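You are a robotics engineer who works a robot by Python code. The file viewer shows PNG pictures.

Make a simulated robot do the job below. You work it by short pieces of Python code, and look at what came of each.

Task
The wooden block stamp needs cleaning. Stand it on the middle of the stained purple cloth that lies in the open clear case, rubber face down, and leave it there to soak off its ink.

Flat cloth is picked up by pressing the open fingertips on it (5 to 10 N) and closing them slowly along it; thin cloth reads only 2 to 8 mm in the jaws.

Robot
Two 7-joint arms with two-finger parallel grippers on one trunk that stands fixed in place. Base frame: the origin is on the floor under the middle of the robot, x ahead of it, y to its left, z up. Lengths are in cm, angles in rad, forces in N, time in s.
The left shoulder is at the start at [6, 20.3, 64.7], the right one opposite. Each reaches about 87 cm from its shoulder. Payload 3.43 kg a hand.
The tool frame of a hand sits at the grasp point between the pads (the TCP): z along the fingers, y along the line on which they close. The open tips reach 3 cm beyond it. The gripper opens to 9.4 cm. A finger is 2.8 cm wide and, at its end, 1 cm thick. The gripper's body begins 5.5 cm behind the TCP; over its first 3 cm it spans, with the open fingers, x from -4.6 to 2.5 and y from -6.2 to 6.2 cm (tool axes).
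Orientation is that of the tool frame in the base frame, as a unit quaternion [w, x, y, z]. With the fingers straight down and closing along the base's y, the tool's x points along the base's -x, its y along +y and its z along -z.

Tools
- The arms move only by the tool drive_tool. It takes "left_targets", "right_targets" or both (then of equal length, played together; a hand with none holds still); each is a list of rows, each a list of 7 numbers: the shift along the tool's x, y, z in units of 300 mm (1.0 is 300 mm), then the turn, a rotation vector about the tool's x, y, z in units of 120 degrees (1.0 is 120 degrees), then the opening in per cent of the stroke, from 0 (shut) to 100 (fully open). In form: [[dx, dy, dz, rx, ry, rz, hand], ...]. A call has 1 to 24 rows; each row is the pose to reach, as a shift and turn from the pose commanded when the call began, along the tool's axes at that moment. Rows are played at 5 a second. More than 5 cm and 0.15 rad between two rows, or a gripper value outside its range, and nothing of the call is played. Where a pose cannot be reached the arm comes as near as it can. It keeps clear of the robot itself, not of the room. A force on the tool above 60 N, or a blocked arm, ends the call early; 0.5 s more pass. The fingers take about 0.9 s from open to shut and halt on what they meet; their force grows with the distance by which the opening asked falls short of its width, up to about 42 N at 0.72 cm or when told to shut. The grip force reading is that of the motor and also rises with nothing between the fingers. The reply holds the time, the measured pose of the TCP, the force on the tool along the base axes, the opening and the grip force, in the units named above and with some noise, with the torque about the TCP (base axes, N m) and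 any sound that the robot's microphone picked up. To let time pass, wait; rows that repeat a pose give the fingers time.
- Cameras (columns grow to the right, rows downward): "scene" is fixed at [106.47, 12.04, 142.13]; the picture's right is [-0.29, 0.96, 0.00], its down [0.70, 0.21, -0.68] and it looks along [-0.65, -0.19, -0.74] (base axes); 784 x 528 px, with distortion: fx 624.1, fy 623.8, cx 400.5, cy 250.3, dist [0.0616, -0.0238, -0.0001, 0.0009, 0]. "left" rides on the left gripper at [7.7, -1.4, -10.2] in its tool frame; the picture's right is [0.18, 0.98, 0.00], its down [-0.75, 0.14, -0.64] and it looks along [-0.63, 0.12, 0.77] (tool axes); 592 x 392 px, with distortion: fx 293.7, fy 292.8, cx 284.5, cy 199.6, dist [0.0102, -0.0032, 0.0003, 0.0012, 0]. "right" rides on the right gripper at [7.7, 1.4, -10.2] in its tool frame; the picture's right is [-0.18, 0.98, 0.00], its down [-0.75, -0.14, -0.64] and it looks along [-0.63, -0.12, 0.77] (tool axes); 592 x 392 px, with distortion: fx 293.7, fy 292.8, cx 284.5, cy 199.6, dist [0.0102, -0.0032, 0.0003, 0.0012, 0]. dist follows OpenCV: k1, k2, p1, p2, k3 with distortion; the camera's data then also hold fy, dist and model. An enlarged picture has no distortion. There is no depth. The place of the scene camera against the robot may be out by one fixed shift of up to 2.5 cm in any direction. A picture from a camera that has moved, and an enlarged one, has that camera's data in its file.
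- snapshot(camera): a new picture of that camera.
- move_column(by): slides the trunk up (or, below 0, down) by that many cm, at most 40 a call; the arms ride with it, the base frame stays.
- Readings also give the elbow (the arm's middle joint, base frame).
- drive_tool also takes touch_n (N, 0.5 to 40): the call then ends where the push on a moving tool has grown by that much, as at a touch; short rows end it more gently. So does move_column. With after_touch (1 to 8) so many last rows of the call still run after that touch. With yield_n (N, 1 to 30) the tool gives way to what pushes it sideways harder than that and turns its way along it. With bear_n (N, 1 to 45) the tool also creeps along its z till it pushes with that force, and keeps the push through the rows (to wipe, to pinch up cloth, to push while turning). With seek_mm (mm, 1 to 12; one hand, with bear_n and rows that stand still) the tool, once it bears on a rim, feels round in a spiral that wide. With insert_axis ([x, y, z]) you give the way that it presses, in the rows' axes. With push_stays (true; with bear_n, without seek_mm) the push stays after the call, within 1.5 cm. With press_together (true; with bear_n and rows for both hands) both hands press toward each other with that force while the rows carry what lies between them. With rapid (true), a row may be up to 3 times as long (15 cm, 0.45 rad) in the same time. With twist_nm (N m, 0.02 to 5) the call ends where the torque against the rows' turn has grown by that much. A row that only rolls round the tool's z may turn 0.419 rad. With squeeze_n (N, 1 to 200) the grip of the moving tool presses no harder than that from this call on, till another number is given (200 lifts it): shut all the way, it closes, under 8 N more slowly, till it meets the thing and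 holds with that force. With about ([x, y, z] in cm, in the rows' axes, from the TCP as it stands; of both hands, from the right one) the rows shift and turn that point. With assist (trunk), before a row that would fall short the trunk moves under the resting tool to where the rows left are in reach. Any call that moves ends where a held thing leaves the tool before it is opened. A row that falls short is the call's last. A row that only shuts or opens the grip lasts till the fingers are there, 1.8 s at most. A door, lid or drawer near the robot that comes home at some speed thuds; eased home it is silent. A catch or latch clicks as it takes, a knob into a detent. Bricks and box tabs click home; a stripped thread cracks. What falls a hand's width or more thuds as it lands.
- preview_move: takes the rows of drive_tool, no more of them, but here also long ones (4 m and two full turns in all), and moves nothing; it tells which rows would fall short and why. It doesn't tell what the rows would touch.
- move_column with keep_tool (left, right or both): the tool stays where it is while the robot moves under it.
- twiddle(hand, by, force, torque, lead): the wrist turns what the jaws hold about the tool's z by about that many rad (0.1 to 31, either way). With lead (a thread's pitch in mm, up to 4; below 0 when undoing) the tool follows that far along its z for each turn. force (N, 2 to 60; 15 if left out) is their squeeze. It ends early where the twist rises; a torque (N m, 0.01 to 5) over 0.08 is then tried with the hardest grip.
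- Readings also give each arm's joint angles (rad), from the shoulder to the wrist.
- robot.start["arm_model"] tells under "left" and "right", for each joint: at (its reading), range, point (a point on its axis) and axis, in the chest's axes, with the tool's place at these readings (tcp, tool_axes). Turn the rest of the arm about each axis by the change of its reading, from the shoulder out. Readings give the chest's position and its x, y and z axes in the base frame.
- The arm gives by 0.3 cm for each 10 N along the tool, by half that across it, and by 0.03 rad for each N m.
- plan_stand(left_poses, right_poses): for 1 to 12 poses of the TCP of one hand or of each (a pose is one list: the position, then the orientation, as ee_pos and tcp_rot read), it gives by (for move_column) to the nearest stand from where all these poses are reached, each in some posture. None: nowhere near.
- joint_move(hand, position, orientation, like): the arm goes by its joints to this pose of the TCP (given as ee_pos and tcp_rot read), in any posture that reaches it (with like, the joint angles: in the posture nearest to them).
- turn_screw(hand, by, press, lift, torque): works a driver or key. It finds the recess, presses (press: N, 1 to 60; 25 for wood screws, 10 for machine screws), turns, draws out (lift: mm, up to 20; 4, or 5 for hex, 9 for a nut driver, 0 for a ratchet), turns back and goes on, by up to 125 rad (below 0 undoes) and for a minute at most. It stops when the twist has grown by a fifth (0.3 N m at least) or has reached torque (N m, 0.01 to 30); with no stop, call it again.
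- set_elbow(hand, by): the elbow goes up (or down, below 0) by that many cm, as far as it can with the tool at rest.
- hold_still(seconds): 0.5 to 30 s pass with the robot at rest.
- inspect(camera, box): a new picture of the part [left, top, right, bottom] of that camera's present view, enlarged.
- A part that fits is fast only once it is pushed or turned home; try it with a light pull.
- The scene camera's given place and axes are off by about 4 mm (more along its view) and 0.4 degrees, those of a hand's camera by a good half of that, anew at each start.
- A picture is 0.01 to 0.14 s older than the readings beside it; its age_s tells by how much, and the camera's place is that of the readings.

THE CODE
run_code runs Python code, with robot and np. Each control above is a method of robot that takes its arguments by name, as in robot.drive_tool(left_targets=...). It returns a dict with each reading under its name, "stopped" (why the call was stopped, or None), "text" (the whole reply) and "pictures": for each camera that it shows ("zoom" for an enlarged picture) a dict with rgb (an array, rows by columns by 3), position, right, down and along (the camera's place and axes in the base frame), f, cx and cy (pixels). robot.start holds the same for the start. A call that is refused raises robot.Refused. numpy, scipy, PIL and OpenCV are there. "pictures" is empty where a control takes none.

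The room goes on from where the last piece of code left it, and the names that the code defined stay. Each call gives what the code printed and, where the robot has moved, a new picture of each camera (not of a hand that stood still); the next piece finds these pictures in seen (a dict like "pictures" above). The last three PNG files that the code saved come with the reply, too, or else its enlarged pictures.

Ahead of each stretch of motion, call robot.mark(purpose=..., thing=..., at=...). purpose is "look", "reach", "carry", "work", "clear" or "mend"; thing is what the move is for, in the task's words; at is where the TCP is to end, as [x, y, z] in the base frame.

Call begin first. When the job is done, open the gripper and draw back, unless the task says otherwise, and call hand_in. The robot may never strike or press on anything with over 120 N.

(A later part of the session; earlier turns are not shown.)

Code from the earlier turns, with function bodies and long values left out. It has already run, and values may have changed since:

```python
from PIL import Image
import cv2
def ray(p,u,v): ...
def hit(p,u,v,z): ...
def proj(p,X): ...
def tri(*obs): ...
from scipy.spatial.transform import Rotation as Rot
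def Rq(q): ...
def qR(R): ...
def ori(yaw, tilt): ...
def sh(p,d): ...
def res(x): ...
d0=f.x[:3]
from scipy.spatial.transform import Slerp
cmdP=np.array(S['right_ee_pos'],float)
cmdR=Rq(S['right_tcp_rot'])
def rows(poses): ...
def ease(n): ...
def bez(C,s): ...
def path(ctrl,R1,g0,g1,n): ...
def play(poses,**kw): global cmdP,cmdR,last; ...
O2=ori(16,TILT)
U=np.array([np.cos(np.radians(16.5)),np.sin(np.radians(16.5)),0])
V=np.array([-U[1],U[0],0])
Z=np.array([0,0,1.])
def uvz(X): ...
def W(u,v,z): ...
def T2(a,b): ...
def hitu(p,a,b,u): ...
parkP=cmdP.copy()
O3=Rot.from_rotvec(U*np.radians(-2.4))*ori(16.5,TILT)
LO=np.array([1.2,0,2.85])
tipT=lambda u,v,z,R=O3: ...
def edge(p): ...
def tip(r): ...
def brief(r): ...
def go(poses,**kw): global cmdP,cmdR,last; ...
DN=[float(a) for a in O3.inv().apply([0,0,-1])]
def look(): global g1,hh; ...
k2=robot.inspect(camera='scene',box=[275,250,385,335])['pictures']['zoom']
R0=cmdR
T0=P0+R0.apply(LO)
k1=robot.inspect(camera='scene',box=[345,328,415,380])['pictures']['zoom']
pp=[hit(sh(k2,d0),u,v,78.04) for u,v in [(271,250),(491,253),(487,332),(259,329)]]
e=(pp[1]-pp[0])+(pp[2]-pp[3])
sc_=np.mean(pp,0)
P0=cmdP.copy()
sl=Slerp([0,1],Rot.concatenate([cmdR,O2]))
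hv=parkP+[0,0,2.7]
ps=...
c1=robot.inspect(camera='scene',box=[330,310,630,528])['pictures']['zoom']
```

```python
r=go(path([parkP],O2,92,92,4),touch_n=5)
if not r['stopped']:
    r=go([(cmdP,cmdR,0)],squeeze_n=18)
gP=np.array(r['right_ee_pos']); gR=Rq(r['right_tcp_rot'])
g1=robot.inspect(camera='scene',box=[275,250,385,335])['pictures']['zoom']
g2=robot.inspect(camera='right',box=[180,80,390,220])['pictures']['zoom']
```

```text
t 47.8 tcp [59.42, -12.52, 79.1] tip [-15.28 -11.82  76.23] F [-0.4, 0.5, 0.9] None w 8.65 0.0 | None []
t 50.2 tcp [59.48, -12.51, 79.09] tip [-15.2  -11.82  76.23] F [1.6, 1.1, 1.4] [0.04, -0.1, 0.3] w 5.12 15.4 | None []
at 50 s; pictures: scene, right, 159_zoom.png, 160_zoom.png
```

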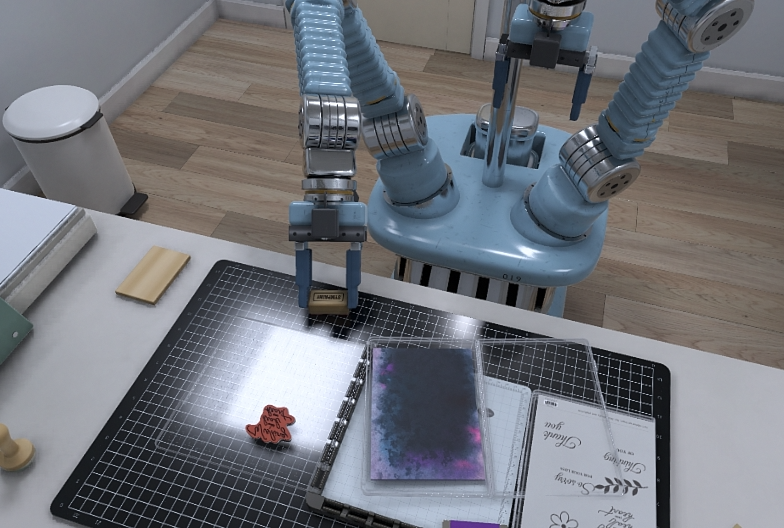

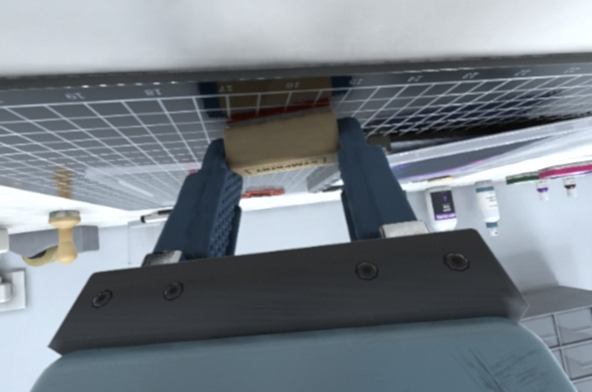

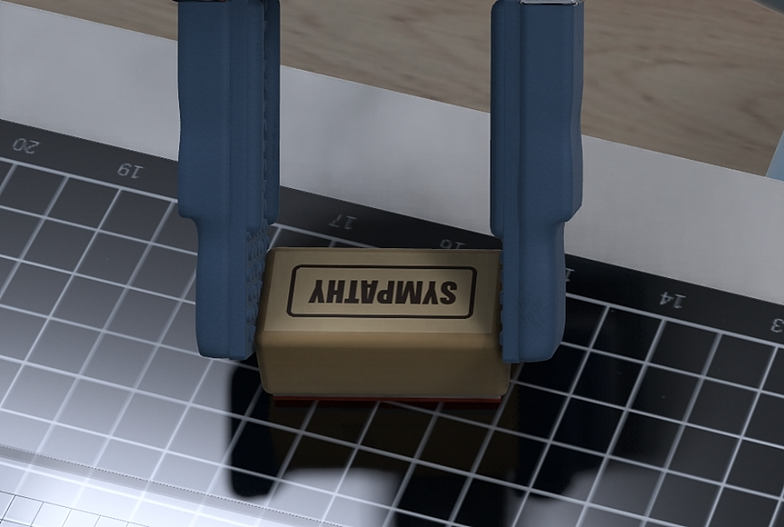

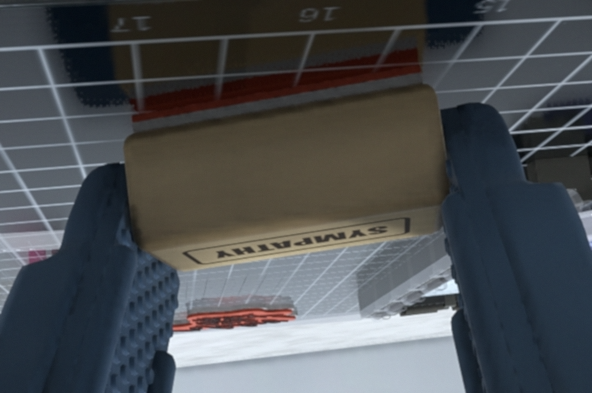

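```python
cor2=[(133,94),(373,97),(405,410),(127,410)]
C=np.mean([hit(sh(c1,d0),u,v,z) for (u,v),z in zip(cor2,(77.35,76.85,76.85,77.35))],0); print('middle',C,uvz(C))
st=hit(sh(g1,d0),382,292,78.04); print('stamp',st)
off=gR.inv().apply(np.r_[st[:2]-gP[:2],-3.45])
place=C-O3.apply(off); print('place',place)
hover=place+[0,0,0.8]
ps=path([cmdP+[0,0,7],[63,-8,85.5],hover+[-0.8,-1.0,3.8],hover],O3,0,0,16)
pv=robot.preview_move(right_targets=rows(ps))['text']; print(pv)
if 'every row' in pv:
    robot.mark(purpose='carry',thing='wooden block stamp',at=[float(round(a,1)) for a in place])
    r=go(ps)
    g1=robot.inspect(camera='scene',box=[330,310,530,500])['pictures']['zoom']
    g3=robot.inspect(camera='scene',box=[380,370,470,435])['pictures']['zoom']
    g2=robot.inspect(camera='right',box=[100,20,420,200])['pictures']['zoom']
```

```text
middle [71.82  3.71 77.1 ] [ 0.07  0.23 77.1 ]
stamp [ 60.72 -12.14  78.04]
place [70.54  3.48 80.55]
every row is in reach
t 53.7 tcp [70.6, 3.47, 81.34] tip [-0.02  0.24 78.47] F [0.5, -0.4, -1.1] None w 5.12 15.1 | None []
at 54 s; pictures: scene, right, 164_zoom.png, 165_zoom.png, 166_zoom.png
```

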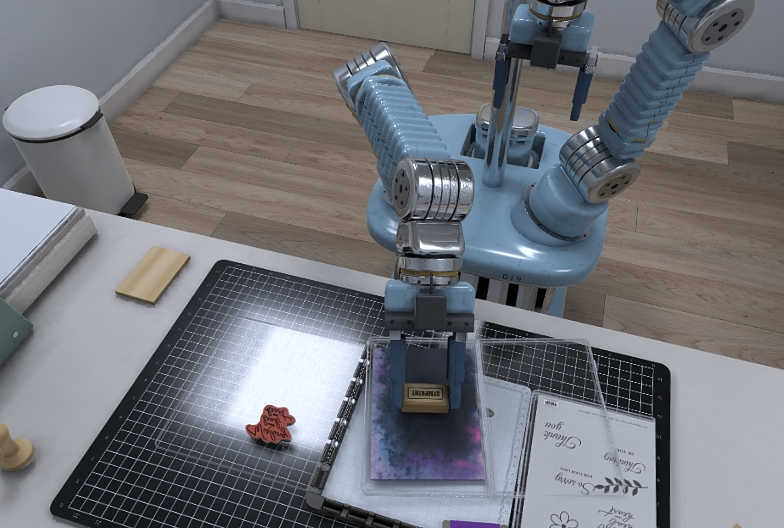

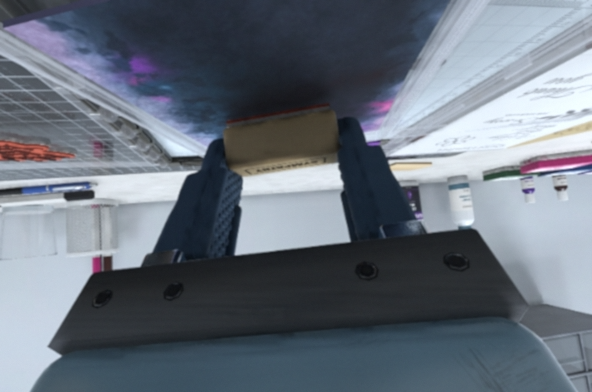

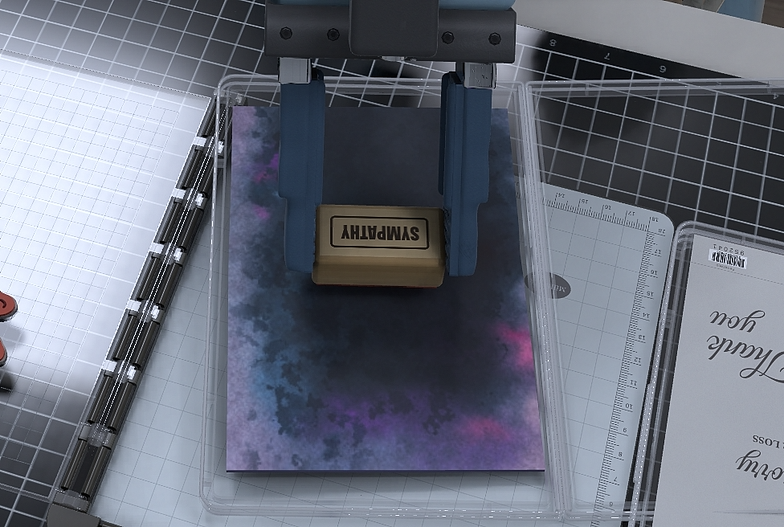

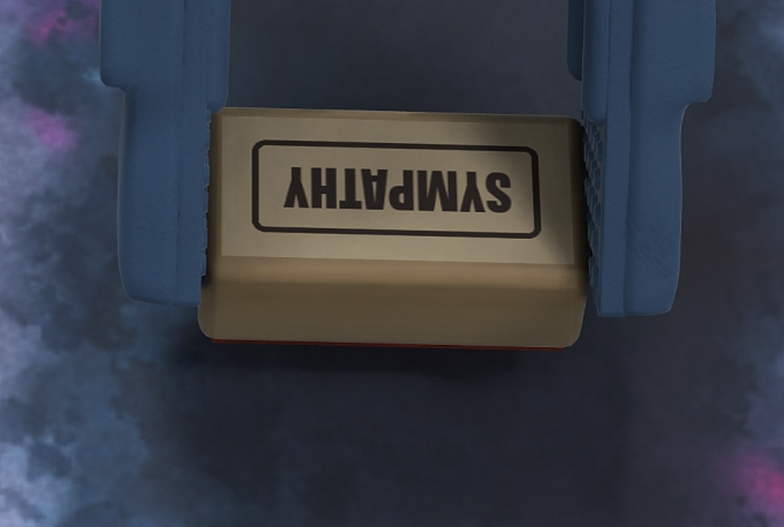

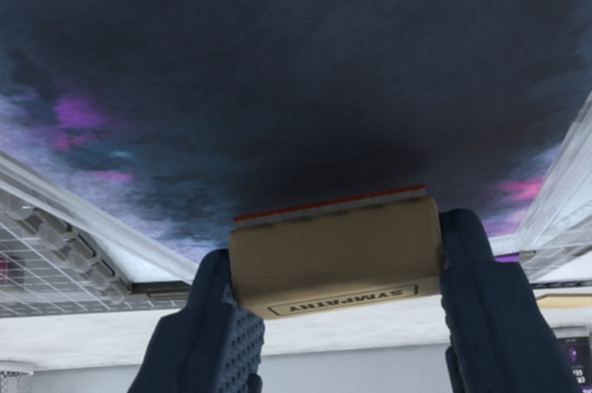

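```python
hh=seen['right']
cl=[T2((g2,78,111),(g1,274,161)),T2((g2,112,176),(g1,262,213)),T2((g2,518,189),(g1,517,346)),T2((hh,7,29),(g1,233,107)),T2((g2,119,155),(g1,276,197))]
for c in cl: print(c)
A=np.array([c[0] for c in cl]); k=np.polyfit(A[:,1],A[:,2],1); print('slope',k,'z mid',np.polyval(k,0.23))
g6=robot.inspect(camera='right',box=[215,95,350,185])['pictures']['zoom']
Image.fromarray(g6['rgb']).resize((1184,786),Image.LANCZOS).save('c.png')
print('label',T2((g2,345,300),(g3,396,189)), 'at 80.36',uvz(hit(sh(g3,d0),396,189,80.36)))
print('rubber far edge',hitu(sh(g3,d0),388,346,0.1+1.05),'near edge',hitu(g2,329,200.5,0.1-1.05))
```

```text
(array([-5.03, -3.83, 77.22]), [0.25, 0.25])
(array([-2.6 , -4.42, 77.26]), [0.09, 0.09])
(array([ 2.93,  5.69, 76.76]), [0.03, 0.03])
(array([-7.63, -5.76, 77.41]), [0.14, 0.14])
(array([-3.37, -3.83, 77.23]), [0.11, 0.11])
slope [-0.05 77.05] z mid 77.03583206663184
label (array([-0.08,  0.32, 80.19]), [0.11, 0.11]) at 80.36 [ 0.    0.21 80.36]
rubber far edge [ 1.15  0.14 78.19] near edge [-0.95  0.37 77.87]
at 54 s; pictures: c.png
```

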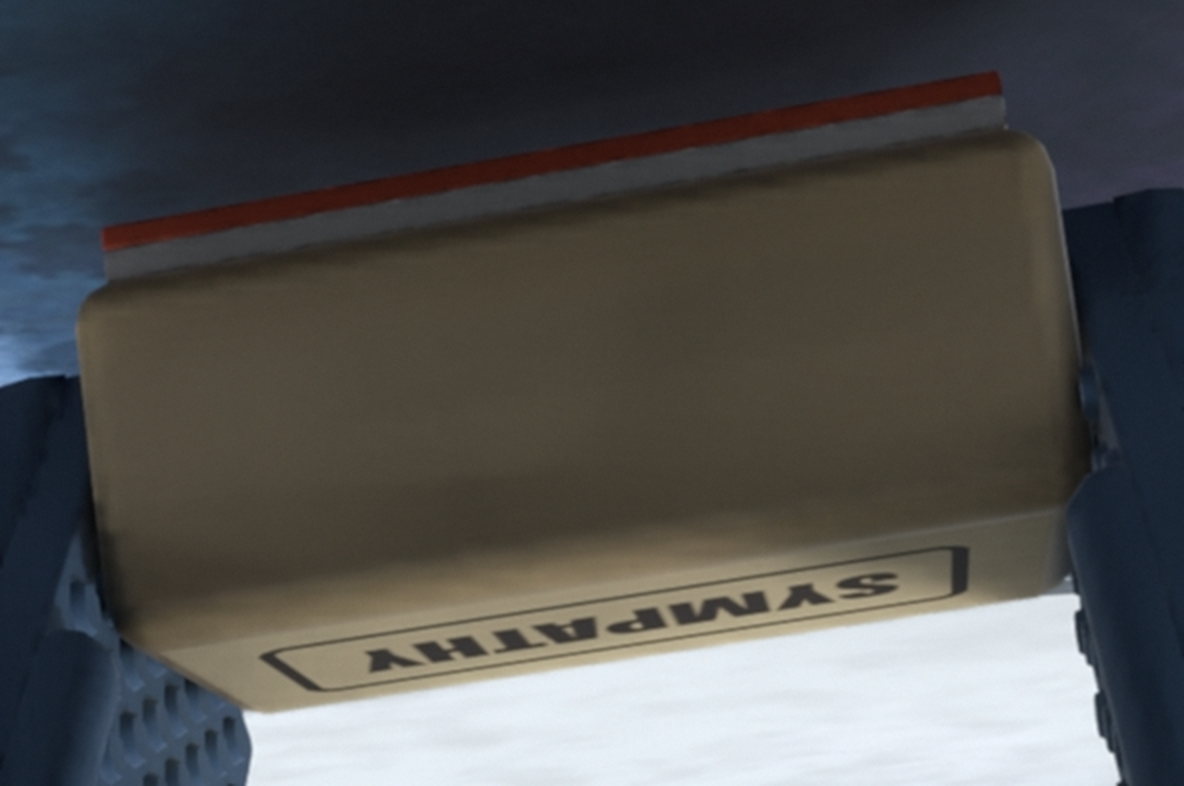

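```python
P0=cmdP.copy(); R0=cmdR
r=go([(P0+(0.08*U-0.63*Z)*s,R0,0) for s in (0.3,0.62,0.87,1.0)],touch_n=2.0)
e2=edge(r['pictures']['scene'] if 'scene' in r['pictures'] else robot.snapshot(camera='scene')['pictures']['scene']); print('edge',e2)
if e2 is None or abs(e2-6.3)>0.6:
    r=go([(cmdP+[0,0,0.8],cmdR,0)])
elif r['right_ee_pos'][2]<80.85:
    robot.mark(purpose='clear',thing='wooden block stamp',at=[55.0,-4.0,91.0])
    r=go([(cmdP,cmdR,72)])
g1=robot.inspect(camera='scene',box=[330,310,530,500])['pictures']['zoom']
g3=robot.inspect(camera='scene',box=[380,370,470,435])['pictures']['zoom']
g2=robot.inspect(camera='right',box=[100,20,420,200])['pictures']['zoom']
```

```text
t 55.0 tcp [70.73, 3.42, 80.64] tip [ 0.08  0.15 77.77] F [-0.2, -0.7, 0.5] None w 5.12 14.6 | None []
edge 6.2783753734263215
t 55.5 tcp [70.71, 3.46, 80.62] tip [ 0.08  0.17 77.75] F [-0.1, 0.5, -0.6] [-0.08, 0.03, 0.07] w 6.72 0.1 | None []
at 56 s; pictures: scene, right, 172_zoom.png, 173_zoom.png, 174_zoom.png
```

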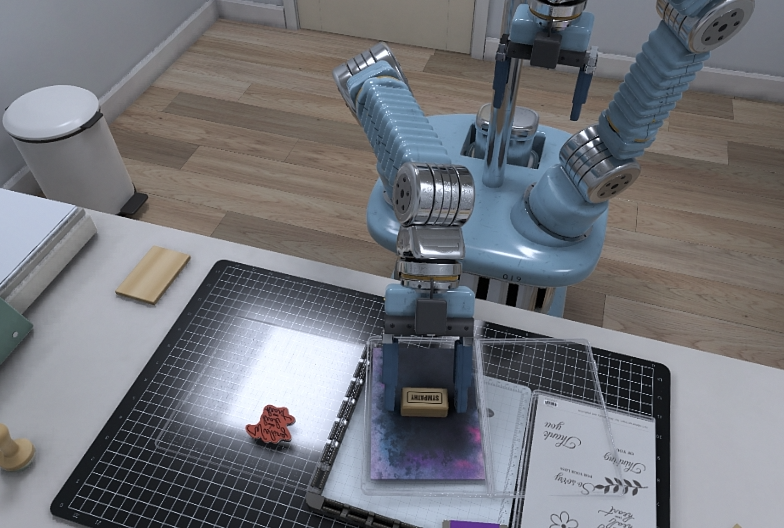

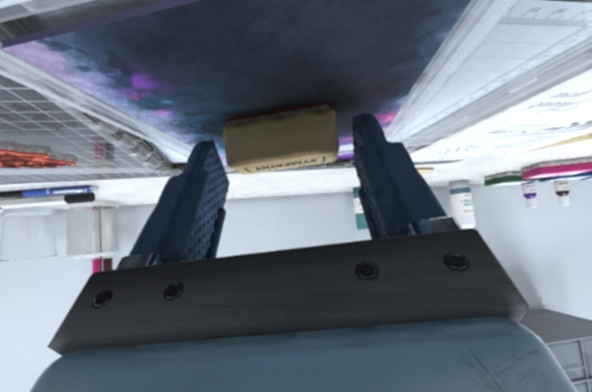

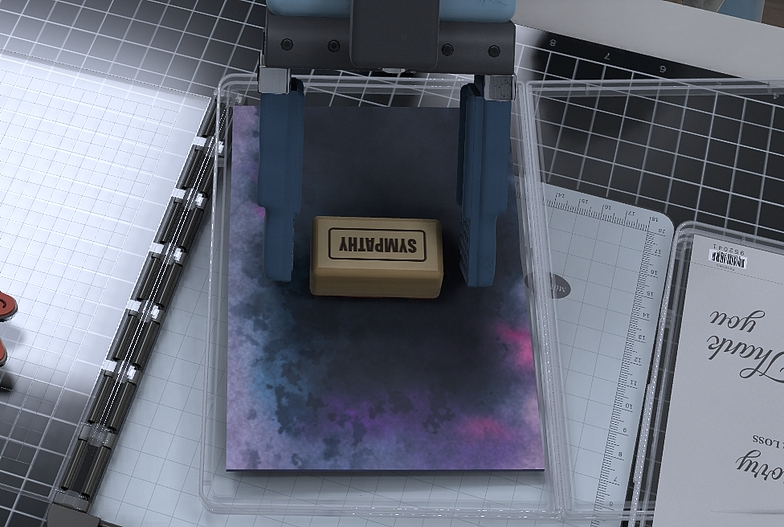

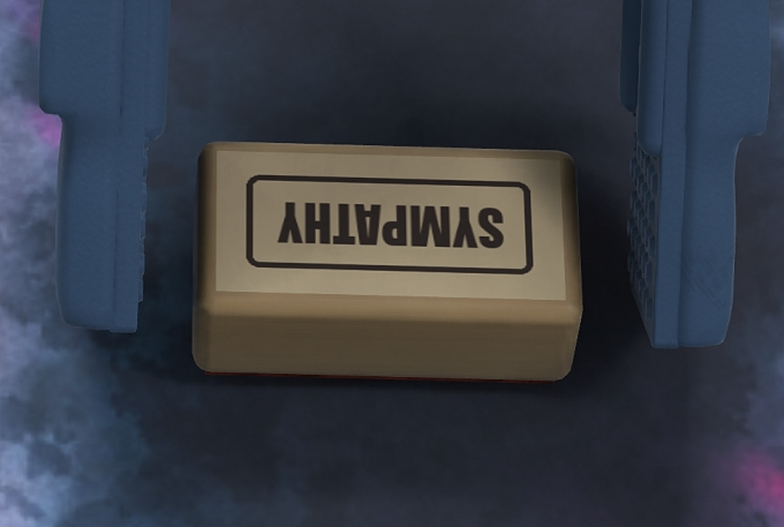

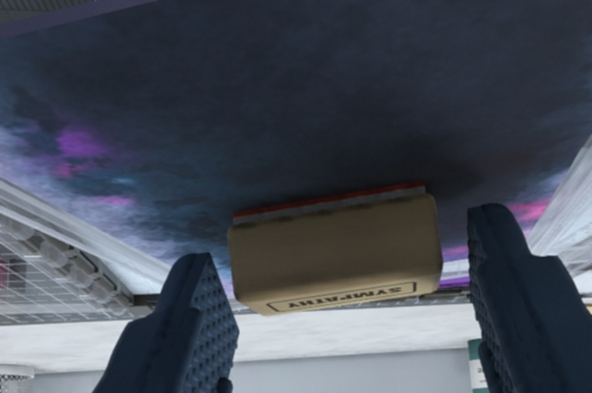

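```python
tgt=np.array([55.0,-4.0,91.0])
P0=cmdP.copy()
ps=path([P0-3*U+5*Z,tgt],O2,72,100,11)
pv=robot.preview_move(right_targets=rows(ps))['text']; print(pv)
robot.mark(purpose='clear',thing='wooden block stamp',at=[55.0,-4.0,91.0])
r=go(ps)
f1=robot.inspect(camera='scene',box=[330,310,530,500])['pictures']['zoom']
robot.hold_still(seconds=3)
f2=robot.inspect(camera='scene',box=[330,310,530,500])['pictures']['zoom']
f3=robot.inspect(camera='right',box=[180,0,430,165])['pictures']['zoom']
def shift(a,b,box):
    l,t,r_,b_=box
    A=cv2.cvtColor(a['rgb'],cv2.COLOR_RGB2GRAY)[t:b_,l:r_].astype(np.float32);B=cv2.cvtColor(b['rgb'],cv2.COLOR_RGB2GRAY)[t:b_,l:r_].astype(np.float32)
    return cv2.findTransformECC(A,B,np.eye(2,3,dtype=np.float32),cv2.MOTION_TRANSLATION)[1][:,2]
print('stamp drift px',shift(f1,f2,(320,222,432,268)),shift(g1,f2,(320,222,432,268)),'cloth drift px',shift(f1,f2,(240,380,530,460)),shift(g1,f2,(240,380,530,460)))
```

```text
every row is in reach
t 58.1 tcp [54.88, -3.94, 91.13] tip [-17.2   -2.32  88.26] F [0.0, 0.4, -0.7] None w 9.32 0.0 | None []
stamp drift px [ 0. -0.] [0.01 0.09] cloth drift px [-0.01  0.  ] [-0.13 -0.1 ]
at 61 s; pictures: scene, right, 178_zoom.png, 180_zoom.png, 181_zoom.png
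```

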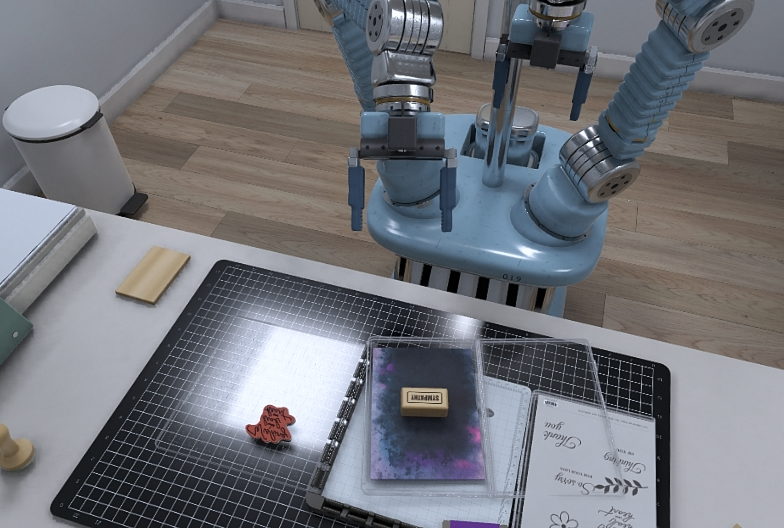

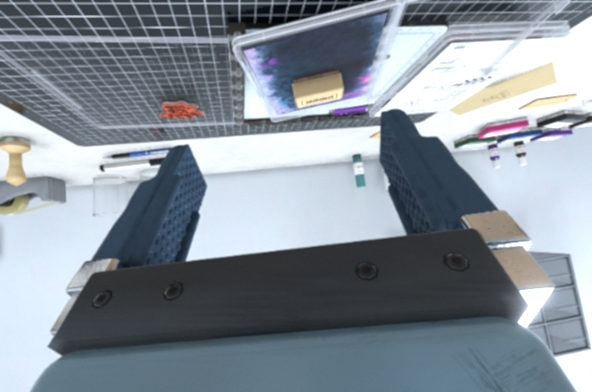

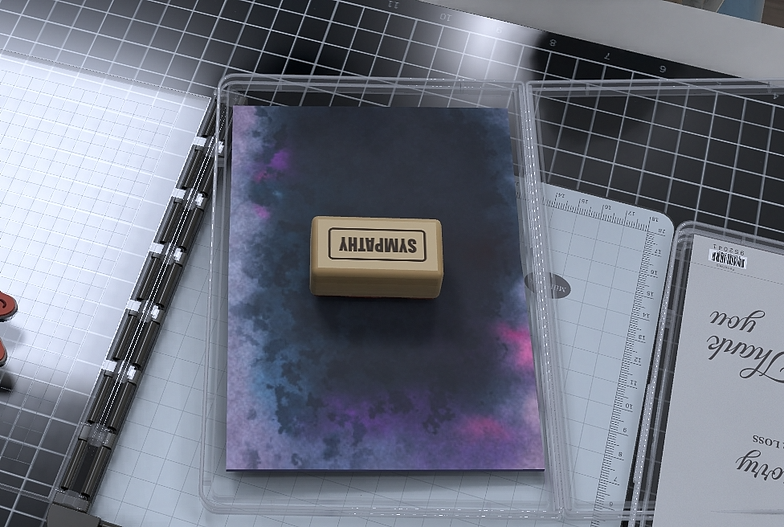

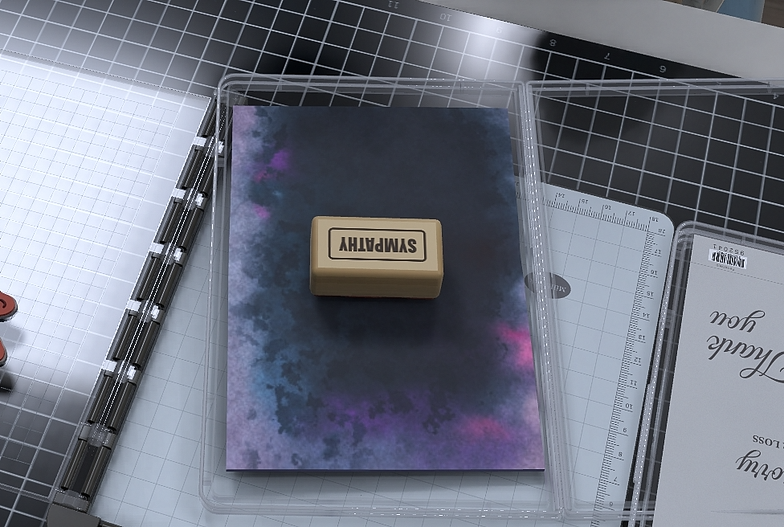

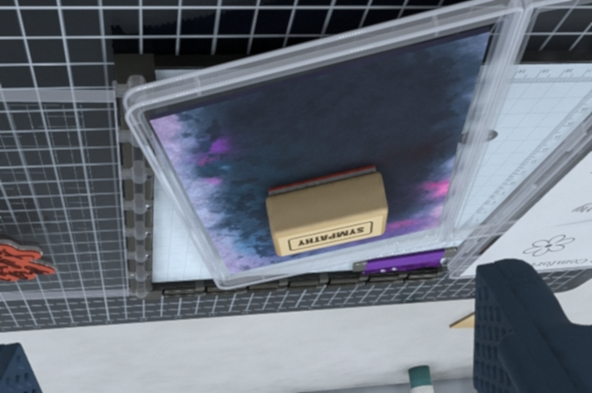

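```python
s_,e=T2((f3,330,237),(f2,377,244))
cm=np.mean([uvz(hit(sh(f2,d0),a,b,z)) for a,b,z in [(233,107,77.35),(506,109,76.8),(544,469,76.8),(226,469,77.35)]],0)
print('stamp top',s_,e,'cloth middle',cm,'offset',np.linalg.norm((s_-cm)[:2]))
```

```text
stamp top [ 0.01  0.21 79.48] [0.08, 0.08] cloth middle [ 0.04  0.21 77.07] offset 0.03129720445819152
at 61 s; pictures: none, as the robot has not moved
```

Request:
hand_in()

```text
Handed in.
```

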